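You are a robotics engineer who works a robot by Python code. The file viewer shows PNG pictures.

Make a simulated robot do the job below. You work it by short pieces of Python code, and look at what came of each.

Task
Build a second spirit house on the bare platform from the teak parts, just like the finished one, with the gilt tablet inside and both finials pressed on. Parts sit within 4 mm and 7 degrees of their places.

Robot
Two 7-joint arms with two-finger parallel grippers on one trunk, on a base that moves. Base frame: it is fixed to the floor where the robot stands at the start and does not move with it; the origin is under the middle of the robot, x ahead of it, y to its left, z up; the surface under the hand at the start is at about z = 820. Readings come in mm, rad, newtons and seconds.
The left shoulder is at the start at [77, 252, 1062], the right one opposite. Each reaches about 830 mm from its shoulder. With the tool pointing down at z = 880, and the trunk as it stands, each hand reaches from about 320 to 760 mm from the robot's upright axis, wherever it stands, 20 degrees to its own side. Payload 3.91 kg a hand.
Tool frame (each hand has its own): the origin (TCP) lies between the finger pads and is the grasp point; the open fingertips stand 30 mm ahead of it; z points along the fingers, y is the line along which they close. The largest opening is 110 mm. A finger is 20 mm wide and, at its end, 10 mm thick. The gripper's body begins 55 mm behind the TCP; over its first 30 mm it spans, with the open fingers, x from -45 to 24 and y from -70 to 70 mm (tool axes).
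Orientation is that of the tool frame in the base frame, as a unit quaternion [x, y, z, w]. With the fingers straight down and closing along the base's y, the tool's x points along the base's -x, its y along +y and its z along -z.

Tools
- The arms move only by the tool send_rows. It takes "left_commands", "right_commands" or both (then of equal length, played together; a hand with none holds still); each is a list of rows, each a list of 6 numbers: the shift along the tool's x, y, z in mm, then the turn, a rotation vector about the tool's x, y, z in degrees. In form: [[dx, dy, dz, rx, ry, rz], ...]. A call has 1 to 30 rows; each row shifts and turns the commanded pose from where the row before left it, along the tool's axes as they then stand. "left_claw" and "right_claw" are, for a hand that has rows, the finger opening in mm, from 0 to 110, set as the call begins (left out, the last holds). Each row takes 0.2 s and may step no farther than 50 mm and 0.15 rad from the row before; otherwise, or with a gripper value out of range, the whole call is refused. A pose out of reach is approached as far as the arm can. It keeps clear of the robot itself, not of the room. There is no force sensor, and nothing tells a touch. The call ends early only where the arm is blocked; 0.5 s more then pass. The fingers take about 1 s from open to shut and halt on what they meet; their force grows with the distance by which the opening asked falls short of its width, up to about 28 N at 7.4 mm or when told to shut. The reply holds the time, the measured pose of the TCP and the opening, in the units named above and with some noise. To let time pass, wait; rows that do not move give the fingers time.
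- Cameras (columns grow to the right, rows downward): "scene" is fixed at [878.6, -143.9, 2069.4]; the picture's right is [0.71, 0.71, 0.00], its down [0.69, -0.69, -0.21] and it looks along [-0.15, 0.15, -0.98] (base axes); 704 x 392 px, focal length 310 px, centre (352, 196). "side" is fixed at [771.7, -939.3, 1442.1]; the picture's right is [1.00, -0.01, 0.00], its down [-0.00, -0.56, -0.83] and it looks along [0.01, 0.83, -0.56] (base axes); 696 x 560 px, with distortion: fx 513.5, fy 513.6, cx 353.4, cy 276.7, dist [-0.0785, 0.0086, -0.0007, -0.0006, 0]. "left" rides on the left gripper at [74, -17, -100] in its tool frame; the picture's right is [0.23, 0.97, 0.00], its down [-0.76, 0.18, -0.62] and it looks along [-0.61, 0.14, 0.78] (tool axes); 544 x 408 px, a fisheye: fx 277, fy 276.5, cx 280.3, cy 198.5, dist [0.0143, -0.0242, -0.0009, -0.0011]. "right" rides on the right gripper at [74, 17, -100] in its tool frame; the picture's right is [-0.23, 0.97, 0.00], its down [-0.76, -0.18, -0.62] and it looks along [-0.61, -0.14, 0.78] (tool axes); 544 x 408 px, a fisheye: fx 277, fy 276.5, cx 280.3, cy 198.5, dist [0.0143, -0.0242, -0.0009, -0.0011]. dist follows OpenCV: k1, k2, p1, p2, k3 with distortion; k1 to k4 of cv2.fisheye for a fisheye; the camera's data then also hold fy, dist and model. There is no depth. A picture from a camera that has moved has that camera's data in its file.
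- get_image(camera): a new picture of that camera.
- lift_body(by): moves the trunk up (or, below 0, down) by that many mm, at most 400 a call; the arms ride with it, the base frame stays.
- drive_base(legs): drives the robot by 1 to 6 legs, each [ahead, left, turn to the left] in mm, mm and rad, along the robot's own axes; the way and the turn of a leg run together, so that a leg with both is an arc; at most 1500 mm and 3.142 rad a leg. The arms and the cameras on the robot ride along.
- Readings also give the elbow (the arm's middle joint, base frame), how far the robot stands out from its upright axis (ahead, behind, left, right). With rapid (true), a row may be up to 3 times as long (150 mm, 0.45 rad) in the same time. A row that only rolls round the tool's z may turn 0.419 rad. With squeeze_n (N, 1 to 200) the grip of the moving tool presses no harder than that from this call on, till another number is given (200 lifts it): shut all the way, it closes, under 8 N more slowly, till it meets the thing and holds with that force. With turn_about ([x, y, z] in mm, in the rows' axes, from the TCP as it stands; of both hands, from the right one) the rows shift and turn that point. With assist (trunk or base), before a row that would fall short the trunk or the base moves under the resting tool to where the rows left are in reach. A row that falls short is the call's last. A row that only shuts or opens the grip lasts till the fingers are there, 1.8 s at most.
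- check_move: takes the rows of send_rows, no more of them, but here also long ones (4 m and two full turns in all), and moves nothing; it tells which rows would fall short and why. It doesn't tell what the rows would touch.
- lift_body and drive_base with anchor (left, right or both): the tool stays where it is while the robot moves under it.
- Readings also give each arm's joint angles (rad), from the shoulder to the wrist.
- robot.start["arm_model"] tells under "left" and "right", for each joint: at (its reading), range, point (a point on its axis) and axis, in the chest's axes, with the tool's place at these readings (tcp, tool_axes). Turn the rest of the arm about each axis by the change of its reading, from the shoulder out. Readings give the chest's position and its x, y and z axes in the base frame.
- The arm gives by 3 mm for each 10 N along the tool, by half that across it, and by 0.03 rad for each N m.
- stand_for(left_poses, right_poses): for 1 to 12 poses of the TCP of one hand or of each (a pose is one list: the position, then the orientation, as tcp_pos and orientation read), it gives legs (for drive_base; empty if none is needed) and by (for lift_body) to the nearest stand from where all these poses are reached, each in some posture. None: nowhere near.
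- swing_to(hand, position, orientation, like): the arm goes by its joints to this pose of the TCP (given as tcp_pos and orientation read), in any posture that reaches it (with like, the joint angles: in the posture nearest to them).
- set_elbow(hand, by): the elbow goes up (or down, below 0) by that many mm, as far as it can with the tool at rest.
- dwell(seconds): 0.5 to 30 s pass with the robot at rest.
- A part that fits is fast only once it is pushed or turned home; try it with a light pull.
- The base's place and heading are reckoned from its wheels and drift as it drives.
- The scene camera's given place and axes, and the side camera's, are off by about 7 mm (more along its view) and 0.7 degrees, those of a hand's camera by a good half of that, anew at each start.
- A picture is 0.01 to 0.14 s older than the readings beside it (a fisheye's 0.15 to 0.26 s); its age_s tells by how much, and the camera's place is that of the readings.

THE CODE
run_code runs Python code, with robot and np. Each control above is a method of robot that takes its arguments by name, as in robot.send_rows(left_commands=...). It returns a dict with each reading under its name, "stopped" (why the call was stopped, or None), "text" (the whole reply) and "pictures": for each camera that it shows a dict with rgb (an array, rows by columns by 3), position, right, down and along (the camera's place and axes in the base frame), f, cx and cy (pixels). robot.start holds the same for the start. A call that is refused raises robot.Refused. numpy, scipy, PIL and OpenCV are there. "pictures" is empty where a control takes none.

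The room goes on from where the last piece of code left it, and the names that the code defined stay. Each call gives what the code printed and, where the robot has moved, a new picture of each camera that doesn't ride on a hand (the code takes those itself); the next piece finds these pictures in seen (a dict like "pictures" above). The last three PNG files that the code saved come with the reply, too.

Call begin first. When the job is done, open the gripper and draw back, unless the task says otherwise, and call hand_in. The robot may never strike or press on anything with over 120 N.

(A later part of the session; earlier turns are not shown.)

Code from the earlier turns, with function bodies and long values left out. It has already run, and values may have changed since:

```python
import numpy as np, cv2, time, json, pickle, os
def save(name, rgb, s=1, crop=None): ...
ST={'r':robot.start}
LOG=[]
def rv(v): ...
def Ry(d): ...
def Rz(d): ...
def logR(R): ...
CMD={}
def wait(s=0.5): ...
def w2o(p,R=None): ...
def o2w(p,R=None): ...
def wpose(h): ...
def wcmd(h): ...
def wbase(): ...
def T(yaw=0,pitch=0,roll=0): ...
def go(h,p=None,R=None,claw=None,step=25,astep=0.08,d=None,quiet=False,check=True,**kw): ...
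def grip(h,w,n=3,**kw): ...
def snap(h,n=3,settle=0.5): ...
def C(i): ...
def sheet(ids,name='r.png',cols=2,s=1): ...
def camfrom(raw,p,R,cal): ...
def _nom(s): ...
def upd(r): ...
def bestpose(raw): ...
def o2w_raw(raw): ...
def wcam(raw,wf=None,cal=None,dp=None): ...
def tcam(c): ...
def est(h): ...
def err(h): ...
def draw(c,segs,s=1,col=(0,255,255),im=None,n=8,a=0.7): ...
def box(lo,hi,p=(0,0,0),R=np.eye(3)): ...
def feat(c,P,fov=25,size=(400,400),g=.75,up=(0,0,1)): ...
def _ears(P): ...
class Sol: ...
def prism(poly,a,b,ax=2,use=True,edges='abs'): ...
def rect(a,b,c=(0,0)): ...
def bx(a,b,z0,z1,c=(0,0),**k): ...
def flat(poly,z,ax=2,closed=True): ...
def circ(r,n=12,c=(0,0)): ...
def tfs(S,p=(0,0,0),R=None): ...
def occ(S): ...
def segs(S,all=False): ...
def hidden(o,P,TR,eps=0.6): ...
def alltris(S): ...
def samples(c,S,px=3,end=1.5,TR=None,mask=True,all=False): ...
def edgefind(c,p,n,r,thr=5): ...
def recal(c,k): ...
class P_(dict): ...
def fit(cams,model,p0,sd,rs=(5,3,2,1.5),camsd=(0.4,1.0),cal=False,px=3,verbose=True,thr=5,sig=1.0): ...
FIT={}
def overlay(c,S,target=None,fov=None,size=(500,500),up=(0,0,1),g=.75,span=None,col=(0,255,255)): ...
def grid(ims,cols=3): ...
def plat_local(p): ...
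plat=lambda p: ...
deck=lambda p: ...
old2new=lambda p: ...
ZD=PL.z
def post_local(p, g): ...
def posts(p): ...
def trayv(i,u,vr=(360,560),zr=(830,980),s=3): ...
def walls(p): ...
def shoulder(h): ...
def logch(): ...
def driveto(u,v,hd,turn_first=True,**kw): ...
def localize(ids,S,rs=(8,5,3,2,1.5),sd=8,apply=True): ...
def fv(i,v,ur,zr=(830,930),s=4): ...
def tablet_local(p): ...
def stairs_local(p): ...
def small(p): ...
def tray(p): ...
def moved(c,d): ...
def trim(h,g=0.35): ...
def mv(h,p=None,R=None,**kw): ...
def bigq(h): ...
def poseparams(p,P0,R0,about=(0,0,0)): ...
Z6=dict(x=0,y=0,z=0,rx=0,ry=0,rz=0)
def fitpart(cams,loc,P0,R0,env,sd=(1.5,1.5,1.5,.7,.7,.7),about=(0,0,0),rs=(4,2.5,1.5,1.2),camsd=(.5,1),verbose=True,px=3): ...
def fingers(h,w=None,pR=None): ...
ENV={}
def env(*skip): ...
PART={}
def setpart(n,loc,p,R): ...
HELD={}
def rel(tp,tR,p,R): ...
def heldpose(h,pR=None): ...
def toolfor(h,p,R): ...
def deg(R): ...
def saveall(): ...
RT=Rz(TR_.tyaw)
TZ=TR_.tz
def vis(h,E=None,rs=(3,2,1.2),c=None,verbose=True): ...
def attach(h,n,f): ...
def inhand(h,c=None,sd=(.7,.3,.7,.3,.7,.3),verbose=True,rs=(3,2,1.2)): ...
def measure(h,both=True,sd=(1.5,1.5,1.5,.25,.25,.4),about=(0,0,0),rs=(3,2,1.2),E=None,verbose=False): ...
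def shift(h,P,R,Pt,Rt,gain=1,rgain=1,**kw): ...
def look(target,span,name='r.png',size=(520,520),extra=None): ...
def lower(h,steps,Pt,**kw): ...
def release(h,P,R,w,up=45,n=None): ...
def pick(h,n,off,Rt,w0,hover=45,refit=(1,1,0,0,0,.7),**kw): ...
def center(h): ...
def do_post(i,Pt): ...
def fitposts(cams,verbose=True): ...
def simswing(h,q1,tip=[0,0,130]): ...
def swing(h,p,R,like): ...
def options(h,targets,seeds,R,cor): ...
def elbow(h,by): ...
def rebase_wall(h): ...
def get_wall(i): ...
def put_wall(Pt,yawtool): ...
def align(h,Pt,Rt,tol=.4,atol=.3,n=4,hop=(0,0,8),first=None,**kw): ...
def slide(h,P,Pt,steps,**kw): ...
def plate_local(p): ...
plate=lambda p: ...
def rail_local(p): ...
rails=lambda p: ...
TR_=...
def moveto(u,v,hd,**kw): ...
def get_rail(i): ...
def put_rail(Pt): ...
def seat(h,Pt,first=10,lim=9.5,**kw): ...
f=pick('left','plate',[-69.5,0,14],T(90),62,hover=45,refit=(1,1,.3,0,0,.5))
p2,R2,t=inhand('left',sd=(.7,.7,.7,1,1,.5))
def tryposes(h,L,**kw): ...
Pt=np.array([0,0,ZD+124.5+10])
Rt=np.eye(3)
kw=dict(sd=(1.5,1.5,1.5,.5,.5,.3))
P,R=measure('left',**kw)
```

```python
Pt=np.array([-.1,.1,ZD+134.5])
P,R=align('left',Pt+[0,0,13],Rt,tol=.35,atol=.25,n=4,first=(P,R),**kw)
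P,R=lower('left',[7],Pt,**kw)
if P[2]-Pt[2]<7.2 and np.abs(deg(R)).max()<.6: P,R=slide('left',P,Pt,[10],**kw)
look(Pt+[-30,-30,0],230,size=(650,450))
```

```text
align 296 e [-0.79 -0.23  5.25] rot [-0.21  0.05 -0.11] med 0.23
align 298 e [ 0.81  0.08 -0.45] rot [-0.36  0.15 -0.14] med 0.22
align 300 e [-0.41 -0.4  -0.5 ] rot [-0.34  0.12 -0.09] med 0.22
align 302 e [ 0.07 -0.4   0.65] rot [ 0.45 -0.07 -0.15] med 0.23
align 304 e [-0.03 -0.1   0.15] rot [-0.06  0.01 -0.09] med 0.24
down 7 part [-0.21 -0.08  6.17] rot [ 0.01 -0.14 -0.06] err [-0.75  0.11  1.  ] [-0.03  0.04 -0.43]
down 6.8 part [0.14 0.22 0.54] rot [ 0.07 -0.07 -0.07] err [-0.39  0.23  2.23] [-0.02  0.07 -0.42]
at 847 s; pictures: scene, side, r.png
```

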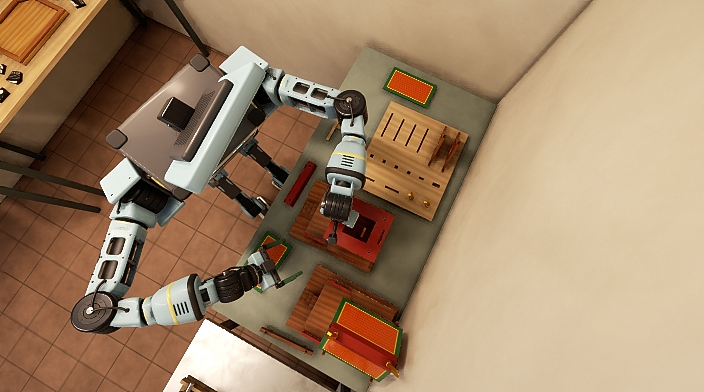

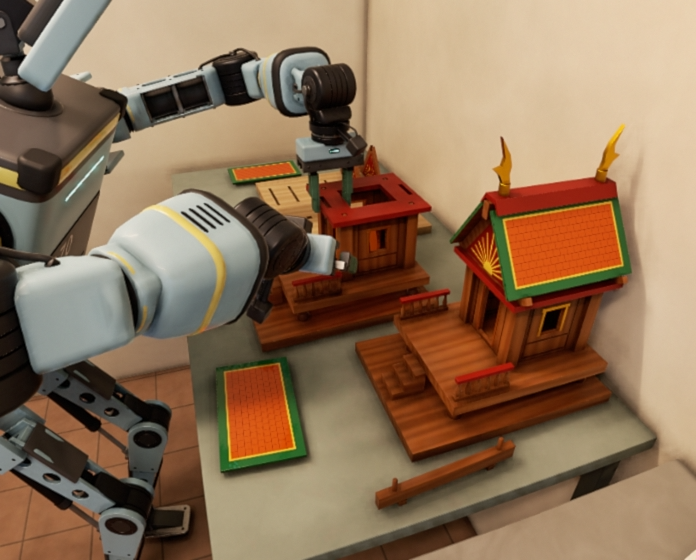

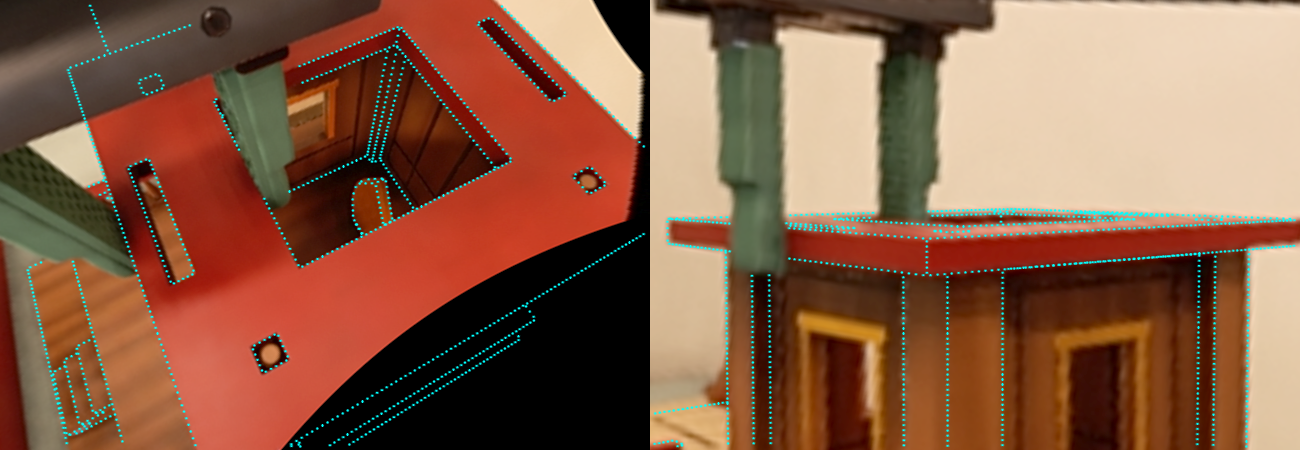

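```python
ZP=ZD+134.8
release('left',[0,0,ZP],np.eye(3),62,up=80); saveall()
def gable_local(p):
    a=np.radians(p.ang); t=np.tan(a); n=np.array([np.sin(a),np.cos(a)]); s=np.array([np.cos(a),-np.sin(a)])
    A=np.array([p.hy,p.ap-p.hy*t]); B=A+n*p.hh; Cc=B+s*p.hw; D=Cc-n*(Cc[1]/n[1])
    half=[(p.nw/2,p.nz),(p.nw/2,p.ap-p.nw/2*t),tuple(A),tuple(B),tuple(Cc),tuple(D)]
    poly=half+[(-y,z) for y,z in half[::-1]]
    return [prism(poly,-p.gt/2,p.gt/2,ax=0)]
GP=P_(ang=55,ap=123,hy=77,hh=13,hw=10,nw=13,nz=93,gt=7,u0=147,u1=207,v0=466.8,v1=466.4)
gables=lambda p: sum([tfs(gable_local(p),[p['u%d'%i],p['v%d'%i],TZ],RT) for i in(0,1)],[])
gids=[32,34,35,36,37,46,44,45]
Eold=occ(walls(TR_)+posts(TR_)+small(TR_))+tray(TR_)
GP=fit([C(i) for i in gids],lambda p:gables(p)+Eold,GP,dict(ang=1,ap=2,hy=2,hh=2,hw=2,nw=1,nz=3,gt=1,u0=2,u1=2,v0=1,v1=1),rs=(3,2,1.2))
save('r.png',np.hstack([overlay(FIT['cams'][j],gables(GP)+occ(Eold),size=(520,450),span=230) for j in(2,4,5)]))
```

```text
fit n=1957 med=0.20 | ang=54.75(0.1) ap=119.85(0.3) hy=76.57(0.3) hh=15.92(0.3) hw=14.06(0.6) nw=13.01(0.5) nz=91.71(0.5) gt=7.72(0.1) u0=147.10(0.1) u1=207.08(0.2) v0=466.90(0.2) v1=466.58(0.2)
at 851 s; pictures: scene, side, r.png
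```

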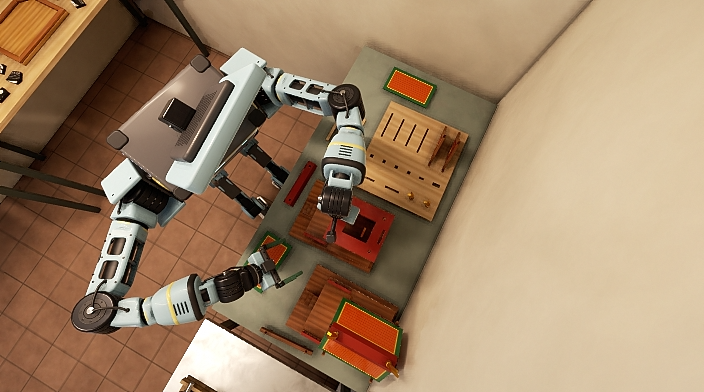

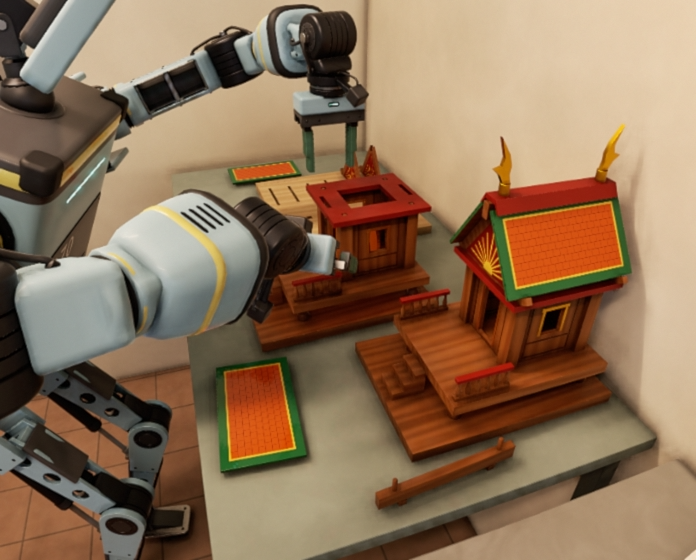

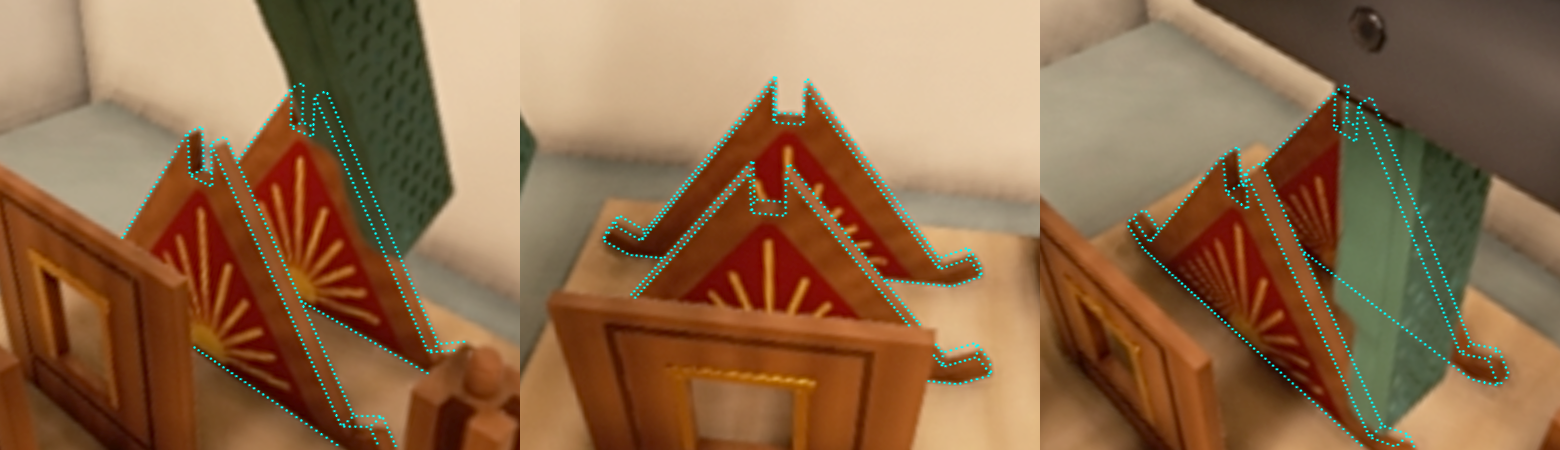

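```python
for i in(0,1): setpart('gable%d'%i,gable_local(GP),[GP['u%d'%i],GP['v%d'%i],TZ],RT)
ENV['trayholes']+=tfs([flat(rect(6.8,117.6 if i in(0,3) else 107.6,(TR_['wu%d'%i],TR_['wv%d'%i])),TZ) for i in range(4)])
mv('left',[-100,200,1150],T(90),claw=30)
tryposes('right',[([-250,-220,1120],T(-300,50)),([-250,-220,1120],T(-295,45))])
moveto(-497,70,-18)
print(wpose('left')[0],wpose('right')[0],shoulder('left'),shoulder('right'))
mv('left',[0,60,1140],T(90),claw=100); a=snap('left'); b=snap('right')
mv('left',[100,320,1030],T(60,0)); c=snap('left'); bigq('left')
localize([a['id'],b['id'],c['id']],env()); print(wbase())
sheet([a['id'],b['id'],c['id']],cols=3)
```

```text
r q [ 2.68  1.14 -2.01  2.19 -0.9   0.74  2.65] elbow [-571.79 -530.54 1235.4 ]
drive None [316.9, -145.3, 0.019] chest [360.7, -146.5, 1155.7]
base [-496.23   69.13  -18.54]
[  34.16  192.84 1151.  ] [-138.81 -220.05 1120.6 ] [-359.14  286.88 1147.06] [-517.41 -191.61 1146.96]
l q [ 2.2   1.2  -1.57  1.71 -1.49  1.72 -1.25] elbow [-126.24  525.99 1167.9 ]
fit n=2041 med=0.20 | u=-0.57(0.3) v=-0.53(0.3) yaw=-0.13(0.0) z=-0.25(0.2)
[-495.25   68.57  -18.41]
at 864 s; pictures: scene, side, r.png
```

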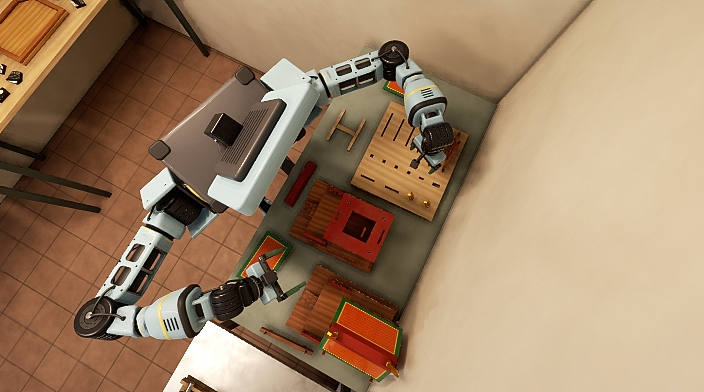

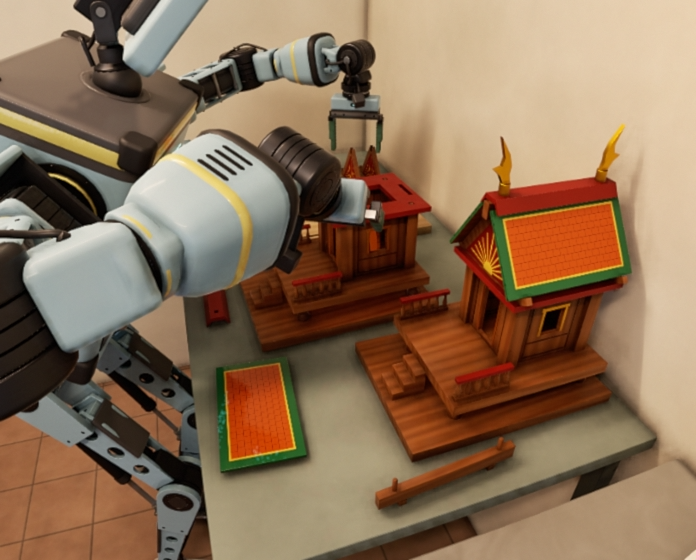

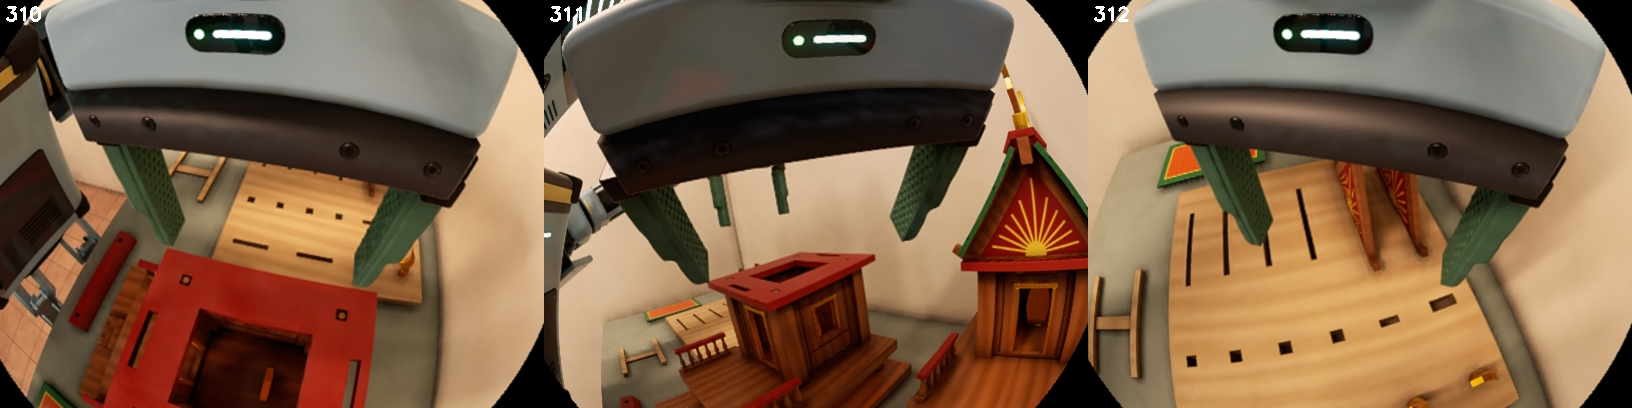

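```python
loc,P,R=PART['plate']; P,R=fitpart([C(310),C(311)],loc,P,R,env('plate'),sd=(.5,.5,.5,.2,.2,.3)); print(P,deg(R)); setpart('plate',loc,P,Rz(deg(R)[2]))
mv('left',[215,440,1015],T(100,0),claw=30); bigq('left'); a=snap('left'); print(a['position'])
save('r.png',feat(a,[177,467,890],55,(700,500)))
```

```text
fit n=1510 med=0.20 | x=-0.17(0.2) y=0.23(0.2) z=-0.01(0.2) rx=-0.06(0.1) ry=0.06(0.1) rz=0.11(0.1)
[  -0.17    0.23 1033.04] [-0.06  0.06  0.11]
l q [ 2.16  1.03 -1.6   0.94 -1.57  1.68 -1.16] elbow [ -84.53  481.23 1170.7 ]
[ 246.56  370.52 1117.49]
at 868 s; pictures: scene, side, r.png
```

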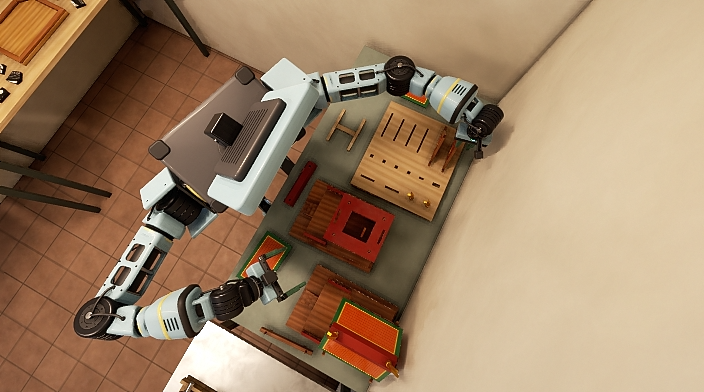

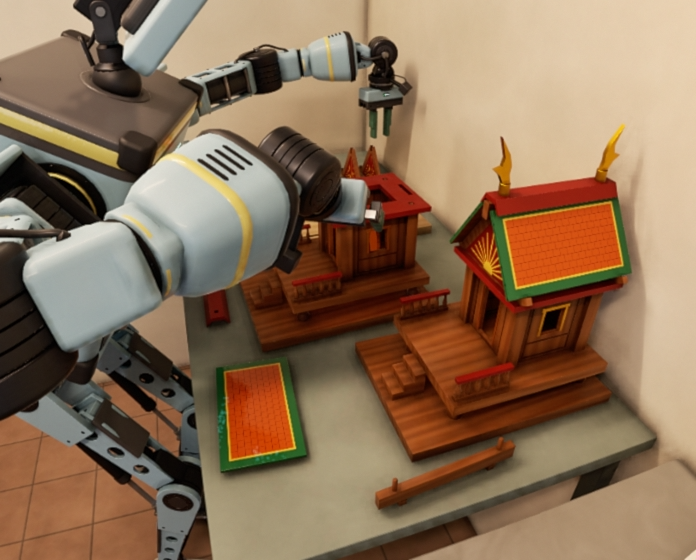

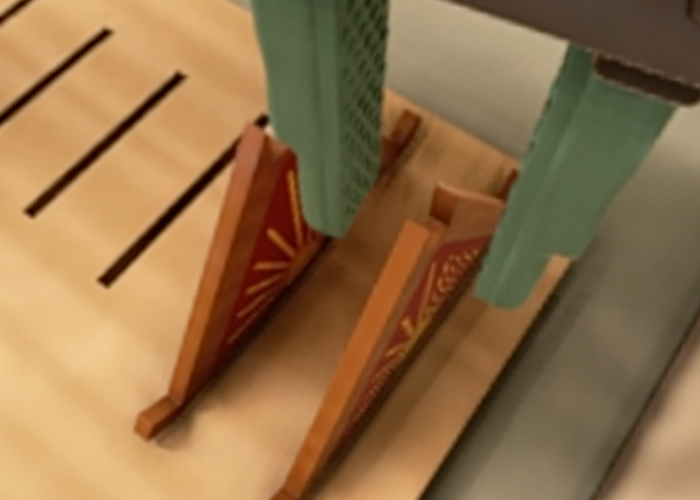

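```python
def get_gable(i):
    n='gable%d'%i
    f=pick('left',n,[0,0,98],T(90),28,hover=55,refit=(1,1,0,.2,.3,.5))
    go('left',d=[0,0,24],step=5,quiet=True); center('left'); go('left',d=[-8,0,25],quiet=True)
    p2,R2,t=inhand('left'); 
    mv('left',[110,330,1080]); mv('left',[70,230,1180]); bigq('left')
def put_gable(Pt,Rt):
    mv('left',*toolfor('left',Pt+[0,0,50],Rt)); go('left',*toolfor('left',Pt+[0,0,26],Rt),quiet=True,step=8); bigq('left')
    return measure('left',**kw)
kw=dict(sd=(1.5,1.5,1.5,.4,.3,.3))
get_gable(1)
Rt=PART['plate'][2]; Pt=PART['plate'][1]+Rt@[81,0,0]; P,R=put_gable(Pt,Rt); print(P-Pt,deg(R))
look(Pt+[0,0,50],220,size=(600,550))
```

```text
vis 314 n 660 med 0.16 dp [ 0.59 -0.29 -0.34 -0.26  1.12 -0.58] vs cmd [0.53 0.54 0.4 ] [-0.01  0.1   0.16]
fit n=657 med=0.16 | x=0.15(0.2) y=0.09(0.4) rx=0.01(0.2) ry=-0.17(0.1) rz=0.09(0.1)
vis 315 n 723 med 0.17 dp [ 0.3  -0.21 -0.2  -0.49  0.39  0.73] vs cmd [ 0.26 -0.03 -0.16] [-0.02 -0.15 -0.4 ]
vis 316 n 733 med 0.18 dp [ 0.46  0.28  0.   -0.7   0.43  0.21] vs cmd [-0.3  -0.15 -0.32] [-0.08 -0.16  0.16]
width 7.8 [-0.79 -0.31  0.08] [ 0.11 -0.1   0.02]
rel [-0.29 -0.03 97.68] [-0.16 -0.08  0.16]
fit n=138 med=0.26 | x=0.36(0.6) y=0.21(0.2) z=-0.15(0.7) rx=0.20(0.1) ry=0.12(0.5) rz=-0.00(0.2)
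l q [ 2.54  0.93 -1.61  1.62 -1.23  1.93 -0.52] elbow [ -94.83  466.21 1252.9 ]
l q [ 2.43  0.34 -1.62  1.22 -1.24  1.78 -0.34] elbow [ -49.3   270.06 1272.1 ]
[-0.26 -0.54 25.21] [ 0.   -0.28 -0.07]
at 887 s; pictures: scene, side, r.png
```

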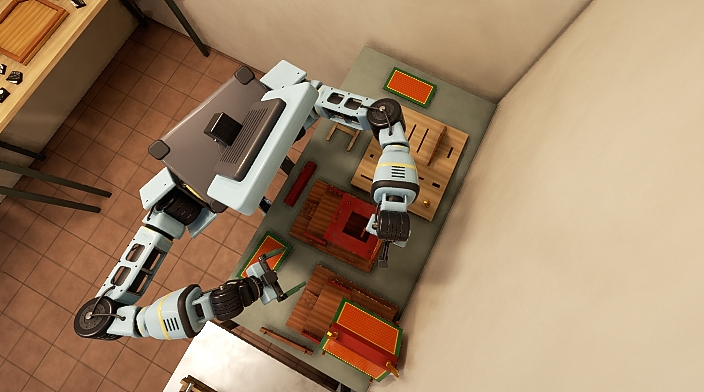

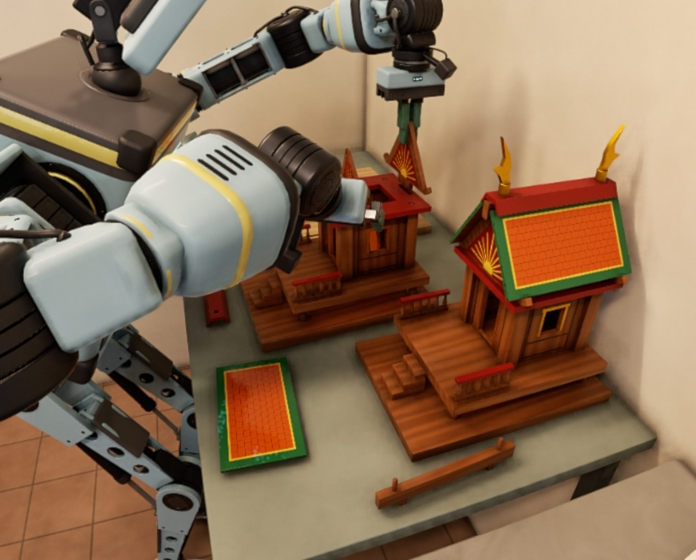

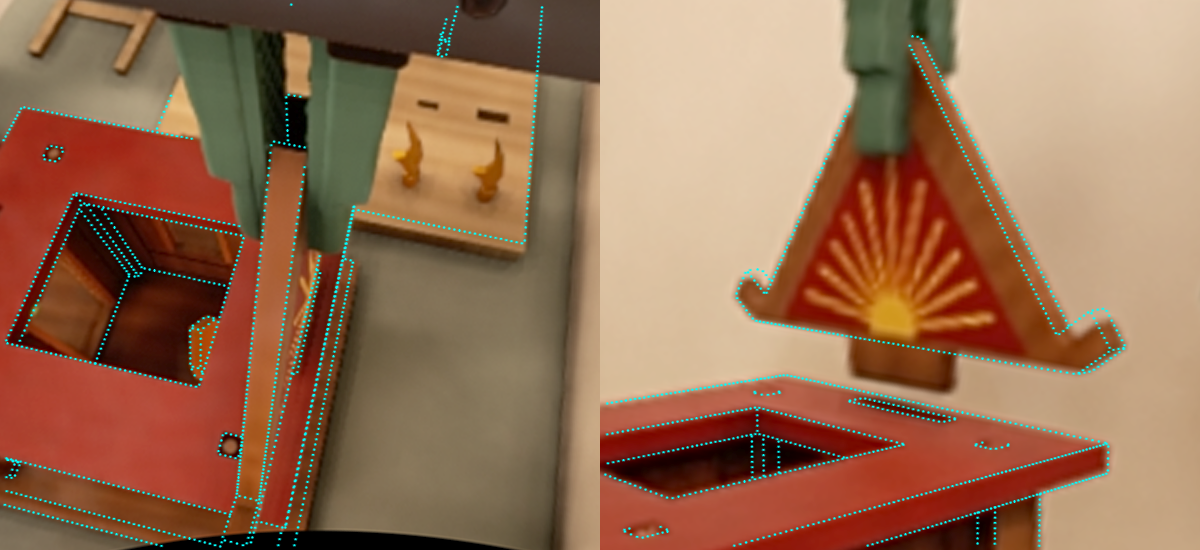

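```python
cs_=[C(c['id']) for c in FIT['cams']]; E=env()+fingers('left')[:2]; P0_,R0_=P,R
GP.update(hh=12,hw=11,gt=8)
g=fit(cs_,lambda p:tfs(gable_local(p),*poseparams(p,P0_,R0_))+E,{**GP,**Z6},dict(x=1,y=1,z=1,rx=.3,ry=.3,rz=.3,hy=1,hh=2,hw=2,ap=.3,ang=.1),rs=(2,1.5,1.2),camsd=(.8,1.3))
for k in('hy','hh','hw','ap','ang'): GP[k]=g[k]
PART['gable1']=(gable_local(GP),)+PART['gable1'][1:]; setpart('gable0',gable_local(GP),*PART['gable0'][1:])
go('left',d=[0,0,-6],quiet=True,step=3)
P,R=align('left',Pt+[0,0,19],Rt,tol=.4,atol=.35,n=4,**kw)
P,R=seat('left',Pt,first=9,lim=11.5,**kw)
look(Pt+[0,0,50],220,size=(600,550))
```

```text
fit n=1682 med=0.19 | x=0.25(0.2) y=0.09(0.4) z=-0.08(0.4) rx=0.02(0.2) ry=-0.14(0.1) rz=-0.15(0.2) hy=77.21(0.7) hh=11.35(1.5) hw=12.19(1.4) ap=119.81(0.3) ang=54.76(0.1)
align 320 e [-0.02 -0.64  0.23] rot [ 0.04 -0.36 -0.2 ] med 0.18
align 322 e [-0.07 -0.29  0.04] rot [-0.29  0.12 -0.14] med 0.18
down 9 part [ 0.55  0.3  10.21] rot [-0.15  0.05 -0.02] err [ 0.3   0.05 -0.53] [-0.05  0.01  0.05]
down 10.8 part [ 0.42 -0.02 -0.1 ] rot [-0.07  0.01 -0.1 ] err [-0.01 -1.02  1.15] [ 0.04 -0.02 -0.13]
at 895 s; pictures: scene, side, r.png
```

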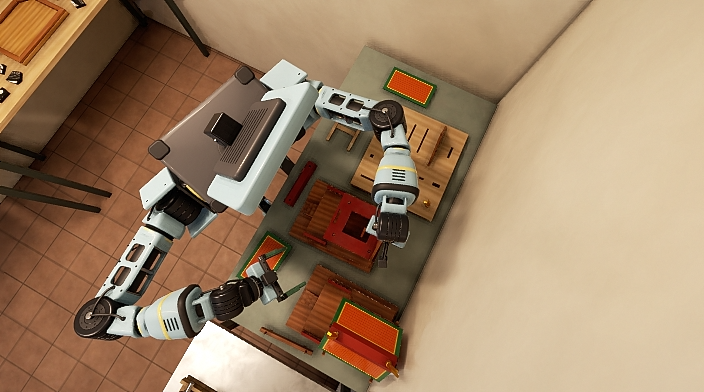

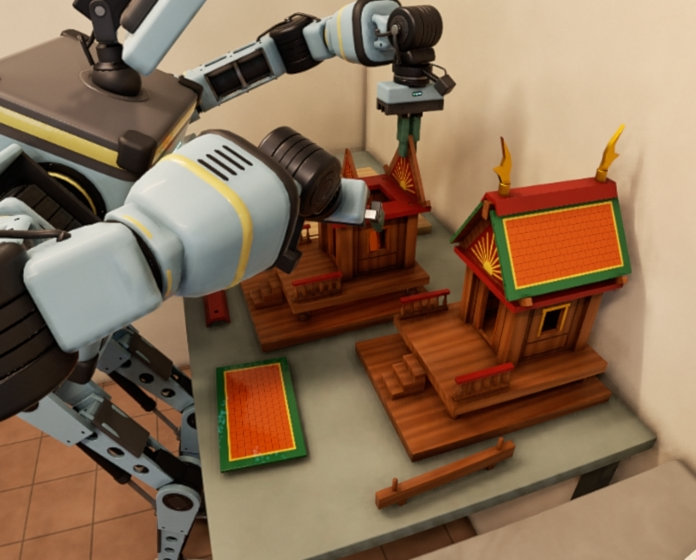

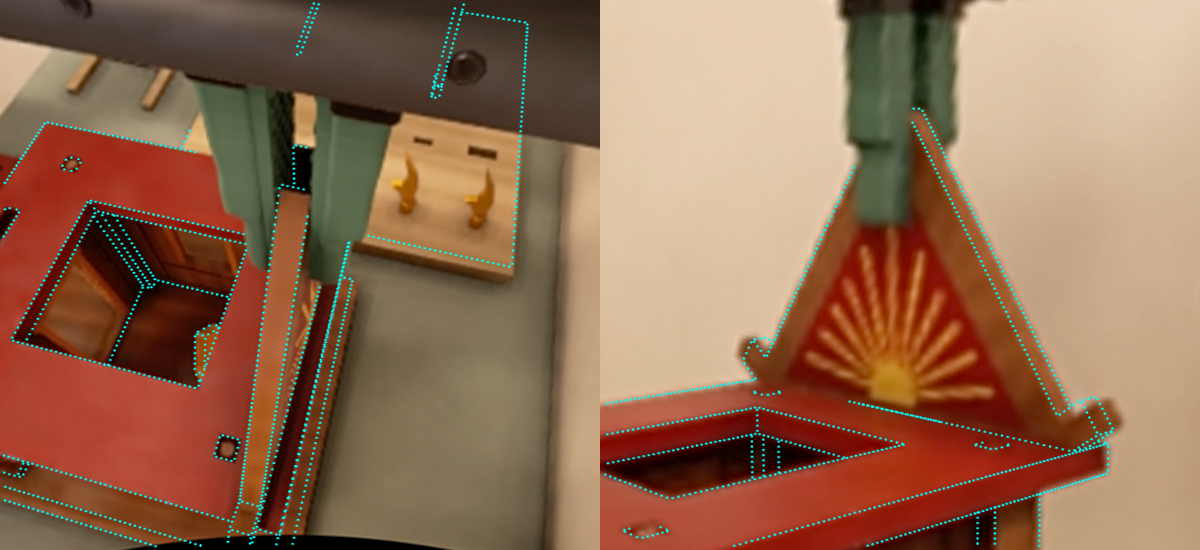

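```python
release('left',Pt,Rt,28,up=70)
mv('left',[90,230,1180],T(90)); mv('left',[140,360,1040],T(90))
get_gable(0)
mv('left',[-81,210,1185]); Pt=PART['plate'][1]+Rt@[-81,0,0]; P,R=put_gable(Pt,Rt)
go('left',d=[0,0,-6],quiet=True,step=3)
P,R=align('left',Pt+[0,0,19],Rt,tol=.4,atol=.35,n=4,**kw)
P,R=seat('left',Pt,first=9,lim=11.5,**kw)
look(Pt+[0,0,50],220,size=(600,550))
```

```text
vis 328 n 492 med 0.18 dp [ 0.25 -0.4   0.4  -0.01  0.53  0.63] vs cmd [ 0.02 -0.63  0.49] [-0.01 -0.05  0.15]
fit n=518 med=0.18 | x=-1.13(0.2) y=0.26(0.6) rx=-0.00(0.2) ry=0.20(0.1) rz=0.28(0.2)
STOPPED stopped in row 7 (left hand): the arm was blocked; the commanded pose is now the measured one
Traceback (most recent call last):
  File "code83", line 4, in <module>
    get_gable(0)
    ~~~~~~~~~^^^
  File "code81", line 4, in get_gable
    f=pick('left',n,[0,0,98],T(90),28,hover=55,refit=(1,1,0,.2,.3,.5))
  File "code38", line 10, in pick
    go(h,P+R@off+[0,0,6],R@Rt,step=10,quiet=True); f=vis(h)
    ~~^^^^^^^^^^^^^^^^^^^^^^^^^^^^^^^^^^^^^^^^^^^
RuntimeError: stopped in row 7 (left hand): the arm was blocked; the commanded pose is now the measured one
at 908 s; pictures: scene, side
```

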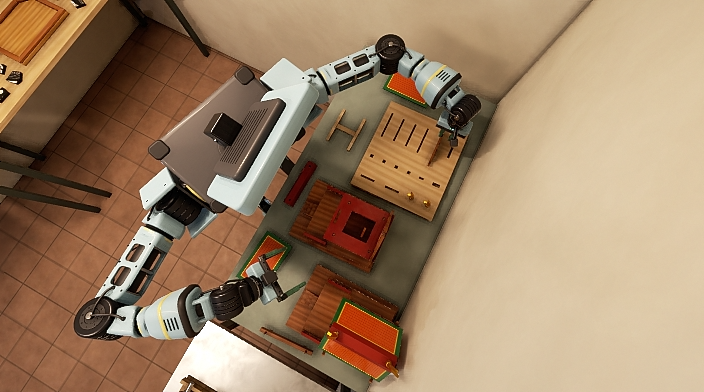

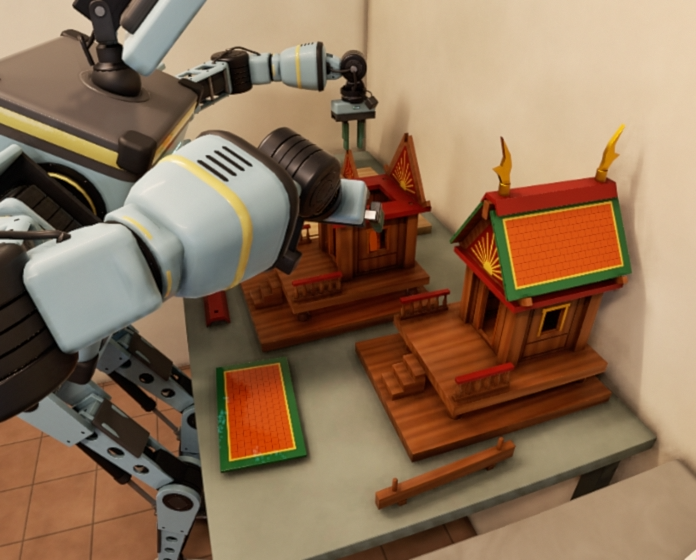

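```python
for r in LOG[-6:]: print(r['time_s'],o2w(r['left_tcp_pos']),r['left_opening'],np.array(r['left_joint angles']),r['chest position'],r['stopped'])
print(ST['r']['text'])
c=snap('left'); print(c['tp'],deg(c['tR']@T(90).T))
save('r.png',np.hstack([overlay(C(328),ENV['gable0']+fingers('left',28,(C(328)['tp'],C(328)['tR'])),[147,467,930],span=200,size=(600,600)),overlay(c,ENV['gable0'],[147,467,930],span=200,size=(600,600))]))
```

```text
898.5 [  81.37   -0.49 1200.9 ] 27.2 [ 2.48  0.29 -1.59  1.09 -1.22  1.87 -0.39] [362.1, -145.9, 1155.2] None
901.3 [  89.23  231.07 1179.4 ] 27.2 [ 2.56  0.9  -1.68  1.53 -1.24  1.89 -0.58] [362.7, -145.0, 1157.9] None
903.6 [ 140.23  359.2  1037.5 ] 27.2 [ 2.34  1.17 -1.74  1.5  -1.46  1.7  -0.93] [363.8, -145.2, 1150.9] None
905.4 [146.38 467.35 995.4 ] 27.2 [ 2.25  1.3  -1.75  1.36 -1.52  1.62 -1.21] [361.7, -144.6, 1154.2] None
905.9 [146.41 467.12 995.6 ] 27.2 [ 2.25  1.3  -1.75  1.36 -1.52  1.62 -1.21] [361.7, -144.6, 1154.2] None
908.2 [147.6 466.6 982. ] 27.6 [ 2.2   1.29 -1.73  1.34 -1.52  1.6  -1.22] [361.7, -145.1, 1154.1] stopped in row 7 (left hand): the arm was blocked; the commanded pose is now the measured one
time_s: 908.2
left_tcp_pos: [790.2, 444.6, 982.0]
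left_orientation: [0.816, -0.578, -0.002, 0.004]
left_opening: 27.6
left_joint angles: [2.197, 1.295, -1.726, 1.34, -1.524, 1.602, -1.216]
left_elbow: [486.2, 422.6, 1162.7]
right_tcp_pos: [749.4, -297.9, 1119.4]
right_orientation: [-0.561, 0.711, 0.263, 0.332]
right_opening: 110.0
right_joint angles: [2.672, 1.14, -2.0, 2.192, -0.899, 0.745, 2.66]
right_elbow: [530.7, -684.6, 1233.7]
left joints allow a turn about the tool's z of: [1.745, -4.189]
trunk travel left (down, up): [-410.0, 105.0]
robot x, y, heading: [317.1, -145.3, 0.019]
stands out: [549.0, 287.0, 641.0, 616.0]
chest position: [361.7, -145.1, 1154.1]
chest axes: [[0.8993, 0.0209, -0.4367], [-0.023, 0.9997, 0.0004], [0.4366, 0.0097, 0.8996]]
stopped in row 7 (left hand): the arm was blocked; the commanded pose is now the measured one
[147.88 468.07 980.78] [-0.12  0.42 -0.18]
at 909 s; pictures: scene, side, r.png
```

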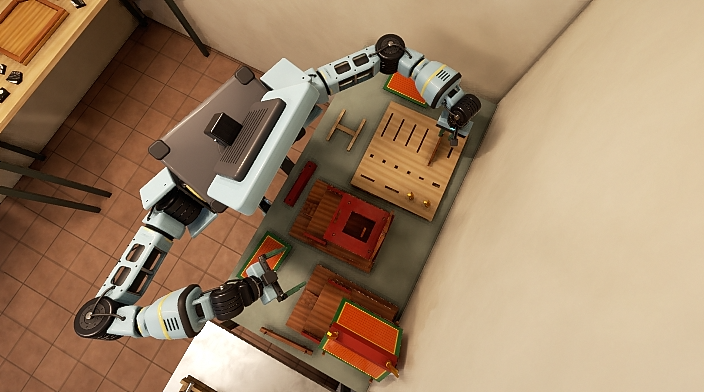

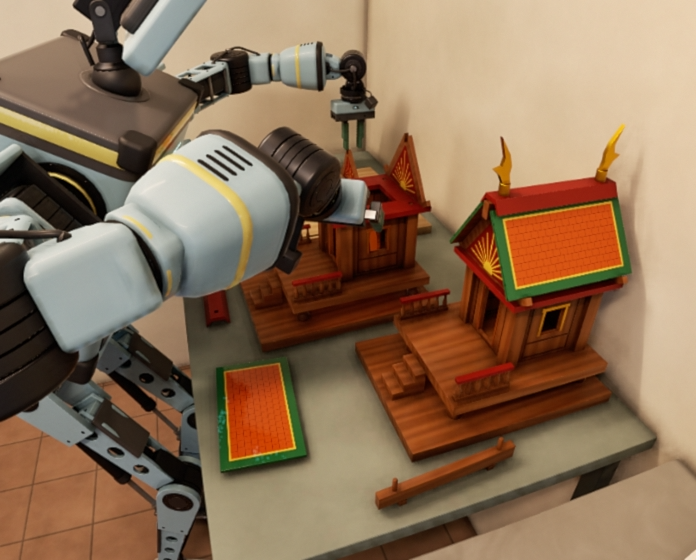

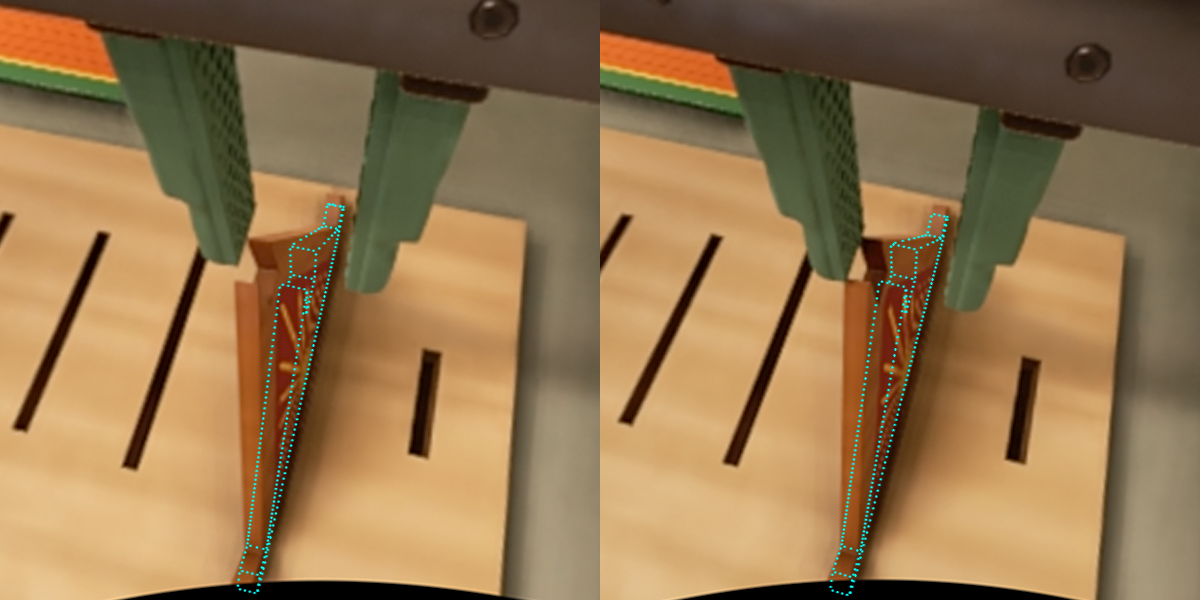

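```python
CMD['left']=w2o(*est('left'))
go('left',d=[0,0,25],step=6,quiet=True); grip('left',70,3); a=snap('left')
mv('left',[100,440,1010],T(45,10)); b=snap('left')
loc,P,R=PART['gable0']; R1=Ry(-6)@R; P1=P+[-1,0,1]
P1,R1=fitpart([a,b],loc,P1,R1,env('gable0'),sd=(2,2,3,2,3,1),rs=(6,4,2,1.2)); print(P1-P,deg(R1))
look([147,467,900],230,size=(600,550))
```

```text
fit n=928 med=0.18 | x=1.67(0.3) y=1.30(0.5) z=-2.02(0.6) rx=0.33(0.3) ry=0.32(0.3) rz=-0.00(0.2)
[ 0.67  1.3  -1.02] [ 0.33 -5.48 -0.12]
at 915 s; pictures: scene, side, r.png
```

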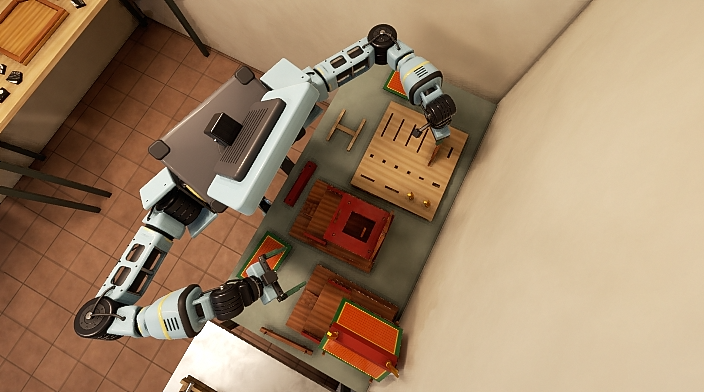

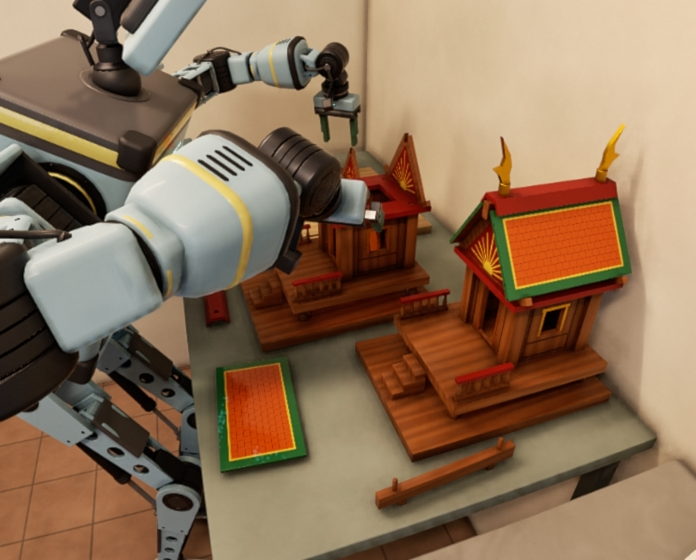

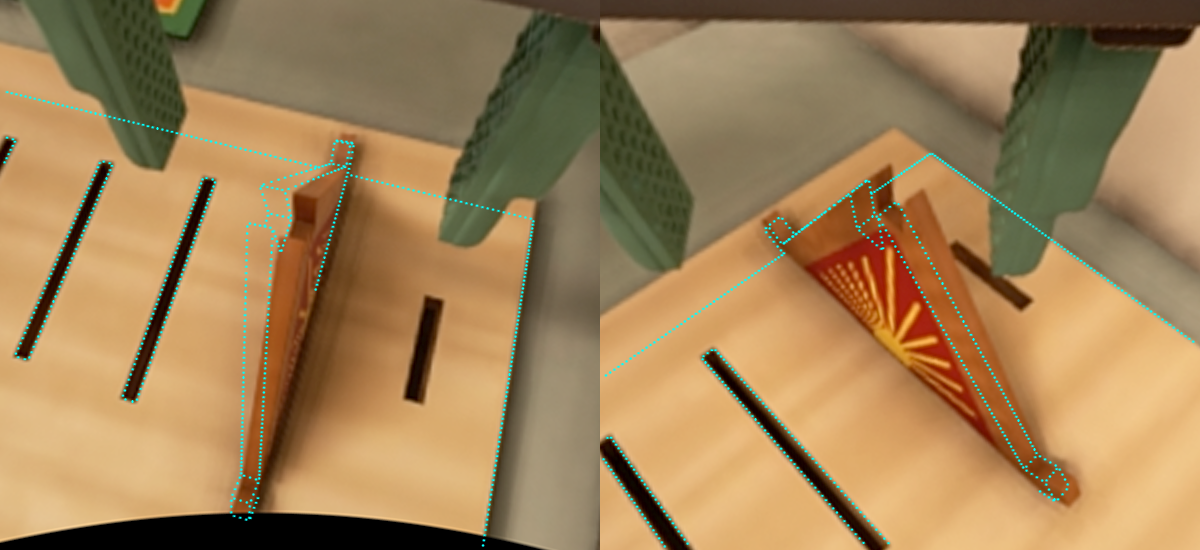

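```python
TR_['t3']=566
TR_=fit([a,b],lambda p:tray(p)+ENV['trayholes']+occ(ENV['gable0']),TR_,dict(t3=4),rs=(5,3,1.5)); ENV['tray']=tray(TR_)
GP.update(hh=15,hw=13,hy=76.8); loc=gable_local(GP); P=np.array([GP.u0,GP.v0,TZ]); R=RT
P1,R1=fitpart([a,b],loc,P,R,env('gable0'),sd=(1,1,1,1,2,1),rs=(4,2,1.2)); print(P1-P,deg(R1))
look([147,467,900],230,size=(500,450))
setpart('gable0',loc,P1,R1); setpart('gable1',loc,*PART['gable1'][1:])
lib = r'''
def creep(h,p=None,R=None,d=None,seg=8,lim=2.6,claw=None):
    "short calls, checking the arm's give after each"
    pc,Rc=wcmd(h); p=(pc if p is None else np.asarray(p,float))+(0 if d is None else np.asarray(d,float)); R=Rc if R is None else R
    n=int(np.ceil(max(np.linalg.norm(p-pc)/seg,np.linalg.norm(logR(R@Rc.T))/.05,1))); e0=err(h)[0]; w=logR(Rc.T@R)
    for i in range(1,n+1):
        go(h,pc+(p-pc)*i/n,Rc@rv(w*i/n),step=4,quiet=True,check=False,claw=claw); e=err(h)[0]-e0
        if np.linalg.norm(e)>lim:
            wait(.5); e=err(h)[0]-e0
            if np.linalg.norm(e)>lim: raise RuntimeError('touch? give %s at %s'%(e,wpose(h)[0]))
def pick(h,n,off,Rt,w0,hover=45,refit=(1,1,0,0,0,.7),**kw):
    loc,P,R=PART[n]
    mv(h,P+R@off+[0,0,hover],R@Rt,claw=w0); f=vis(h)
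    if refit:
        P,R=fitpart([f],loc,P,R,env(n),sd=refit,camsd=(.2,.3)); setpart(n,loc,P,R)
    creep(h,P+R@off+[0,0,6],R@Rt,lim=3.2); f=vis(h)
    creep(h,P+R@off,R@Rt,lim=3.2); f=vis(h)
    w=grip(h,0,2,**kw); print('width',w,*err(h)); attach(h,n,f); print('rel',HELD[h][1],deg(HELD[h][2]@Rt))
    return f
'''
open('/workdir/lib9.py','w').write(lib); exec(lib)
```

```text
fit n=771 med=0.15 | t3=567.73(0.7)
fit n=1101 med=0.17 | x=-0.41(0.1) y=0.46(0.4) z=-0.18(0.3) rx=-0.06(0.2) ry=-0.13(0.1) rz=0.07(0.1)
[-0.41  0.46 -0.18] [-0.06 -0.13 -0.31]
at 915 s; pictures: r.png
```

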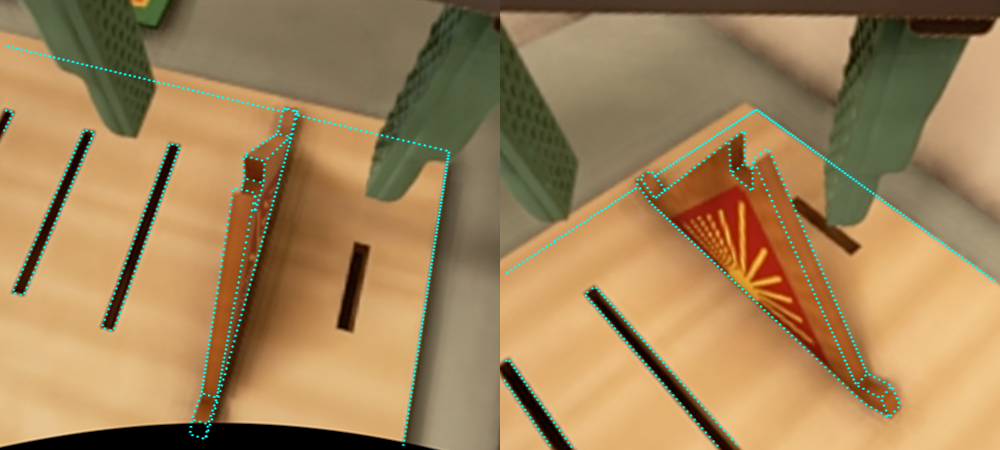

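```python
setpart('gable0',loc,[P1[0],P1[1],TZ],RT)
get_gable(0)
mv('left',[-81,210,1185]); Rt=PART['plate'][2]; Pt=PART['plate'][1]+Rt@[-81,0,0]; P,R=put_gable(Pt,Rt)
go('left',d=[0,0,-6],quiet=True,step=3)
P,R=align('left',Pt+[0,0,19],Rt,tol=.4,atol=.35,n=4,**kw)
P,R=seat('left',Pt,first=9,lim=11.5,**kw)
look(Pt+[0,0,50],220,size=(600,550))
```

```text
vis 332 n 530 med 0.15 dp [-0.63 -0.17  0.18  0.14  1.45  0.82] vs cmd [ 0.56 -0.45  0.6 ] [-0.04  0.19  0.06]
fit n=530 med=0.15 | x=-0.02(0.2) y=-0.01(0.4) rx=0.00(0.2) ry=-0.08(0.1) rz=0.02(0.1)
vis 333 n 585 med 0.20 dp [ 0.02  0.21  0.65  0.49 -0.39  0.27] vs cmd [ 0.26 -0.68 -0.69] [-0.05  0.36  0.1 ]
vis 334 n 601 med 0.20 dp [-0.09  0.12  0.19  0.3   0.47  0.55] vs cmd [ 0.43  0.58 -0.18] [-0.3  -0.31  0.07]
width 7.7 [ 0.06 -0.46  0.18] [-0.15 -0.22 -0.05]
rel [ 0.08  0.96 97.81] [-0.31 -0.3   0.07]
fit n=138 med=0.19 | x=-0.05(0.6) y=-0.08(0.2) z=0.07(0.7) rx=0.06(0.1) ry=-0.04(0.5) rz=0.13(0.2)
l q [ 2.54  0.94 -1.61  1.63 -1.24  1.92 -0.52] elbow [ -96.53  465.01 1252.7 ]
l q [ 2.58  0.42 -1.61  1.8  -1.03  1.64  0.13] elbow [ -69.74  305.51 1311.9 ]
align 338 e [-0.69 -1.07  1.42] rot [-0.03 -0.16 -0.23] med 0.17
align 340 e [-0.06  0.28  0.03] rot [ 0.06 -0.15 -0.23] med 0.17
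down 9 part [ 0.37 -0.16  9.39] rot [-0.06 -0.18 -0.12] err [ 0.33 -0.73 -0.13] [-0.03 -0.12 -0.15]
down 10.0 part [-0.01 -0.18 -0.02] rot [-0.05 -0.15 -0.07] err [-0.55 -1.24  1.1 ] [-0.02 -0.14 -0.21]
at 951 s; pictures: scene, side, r.png
```

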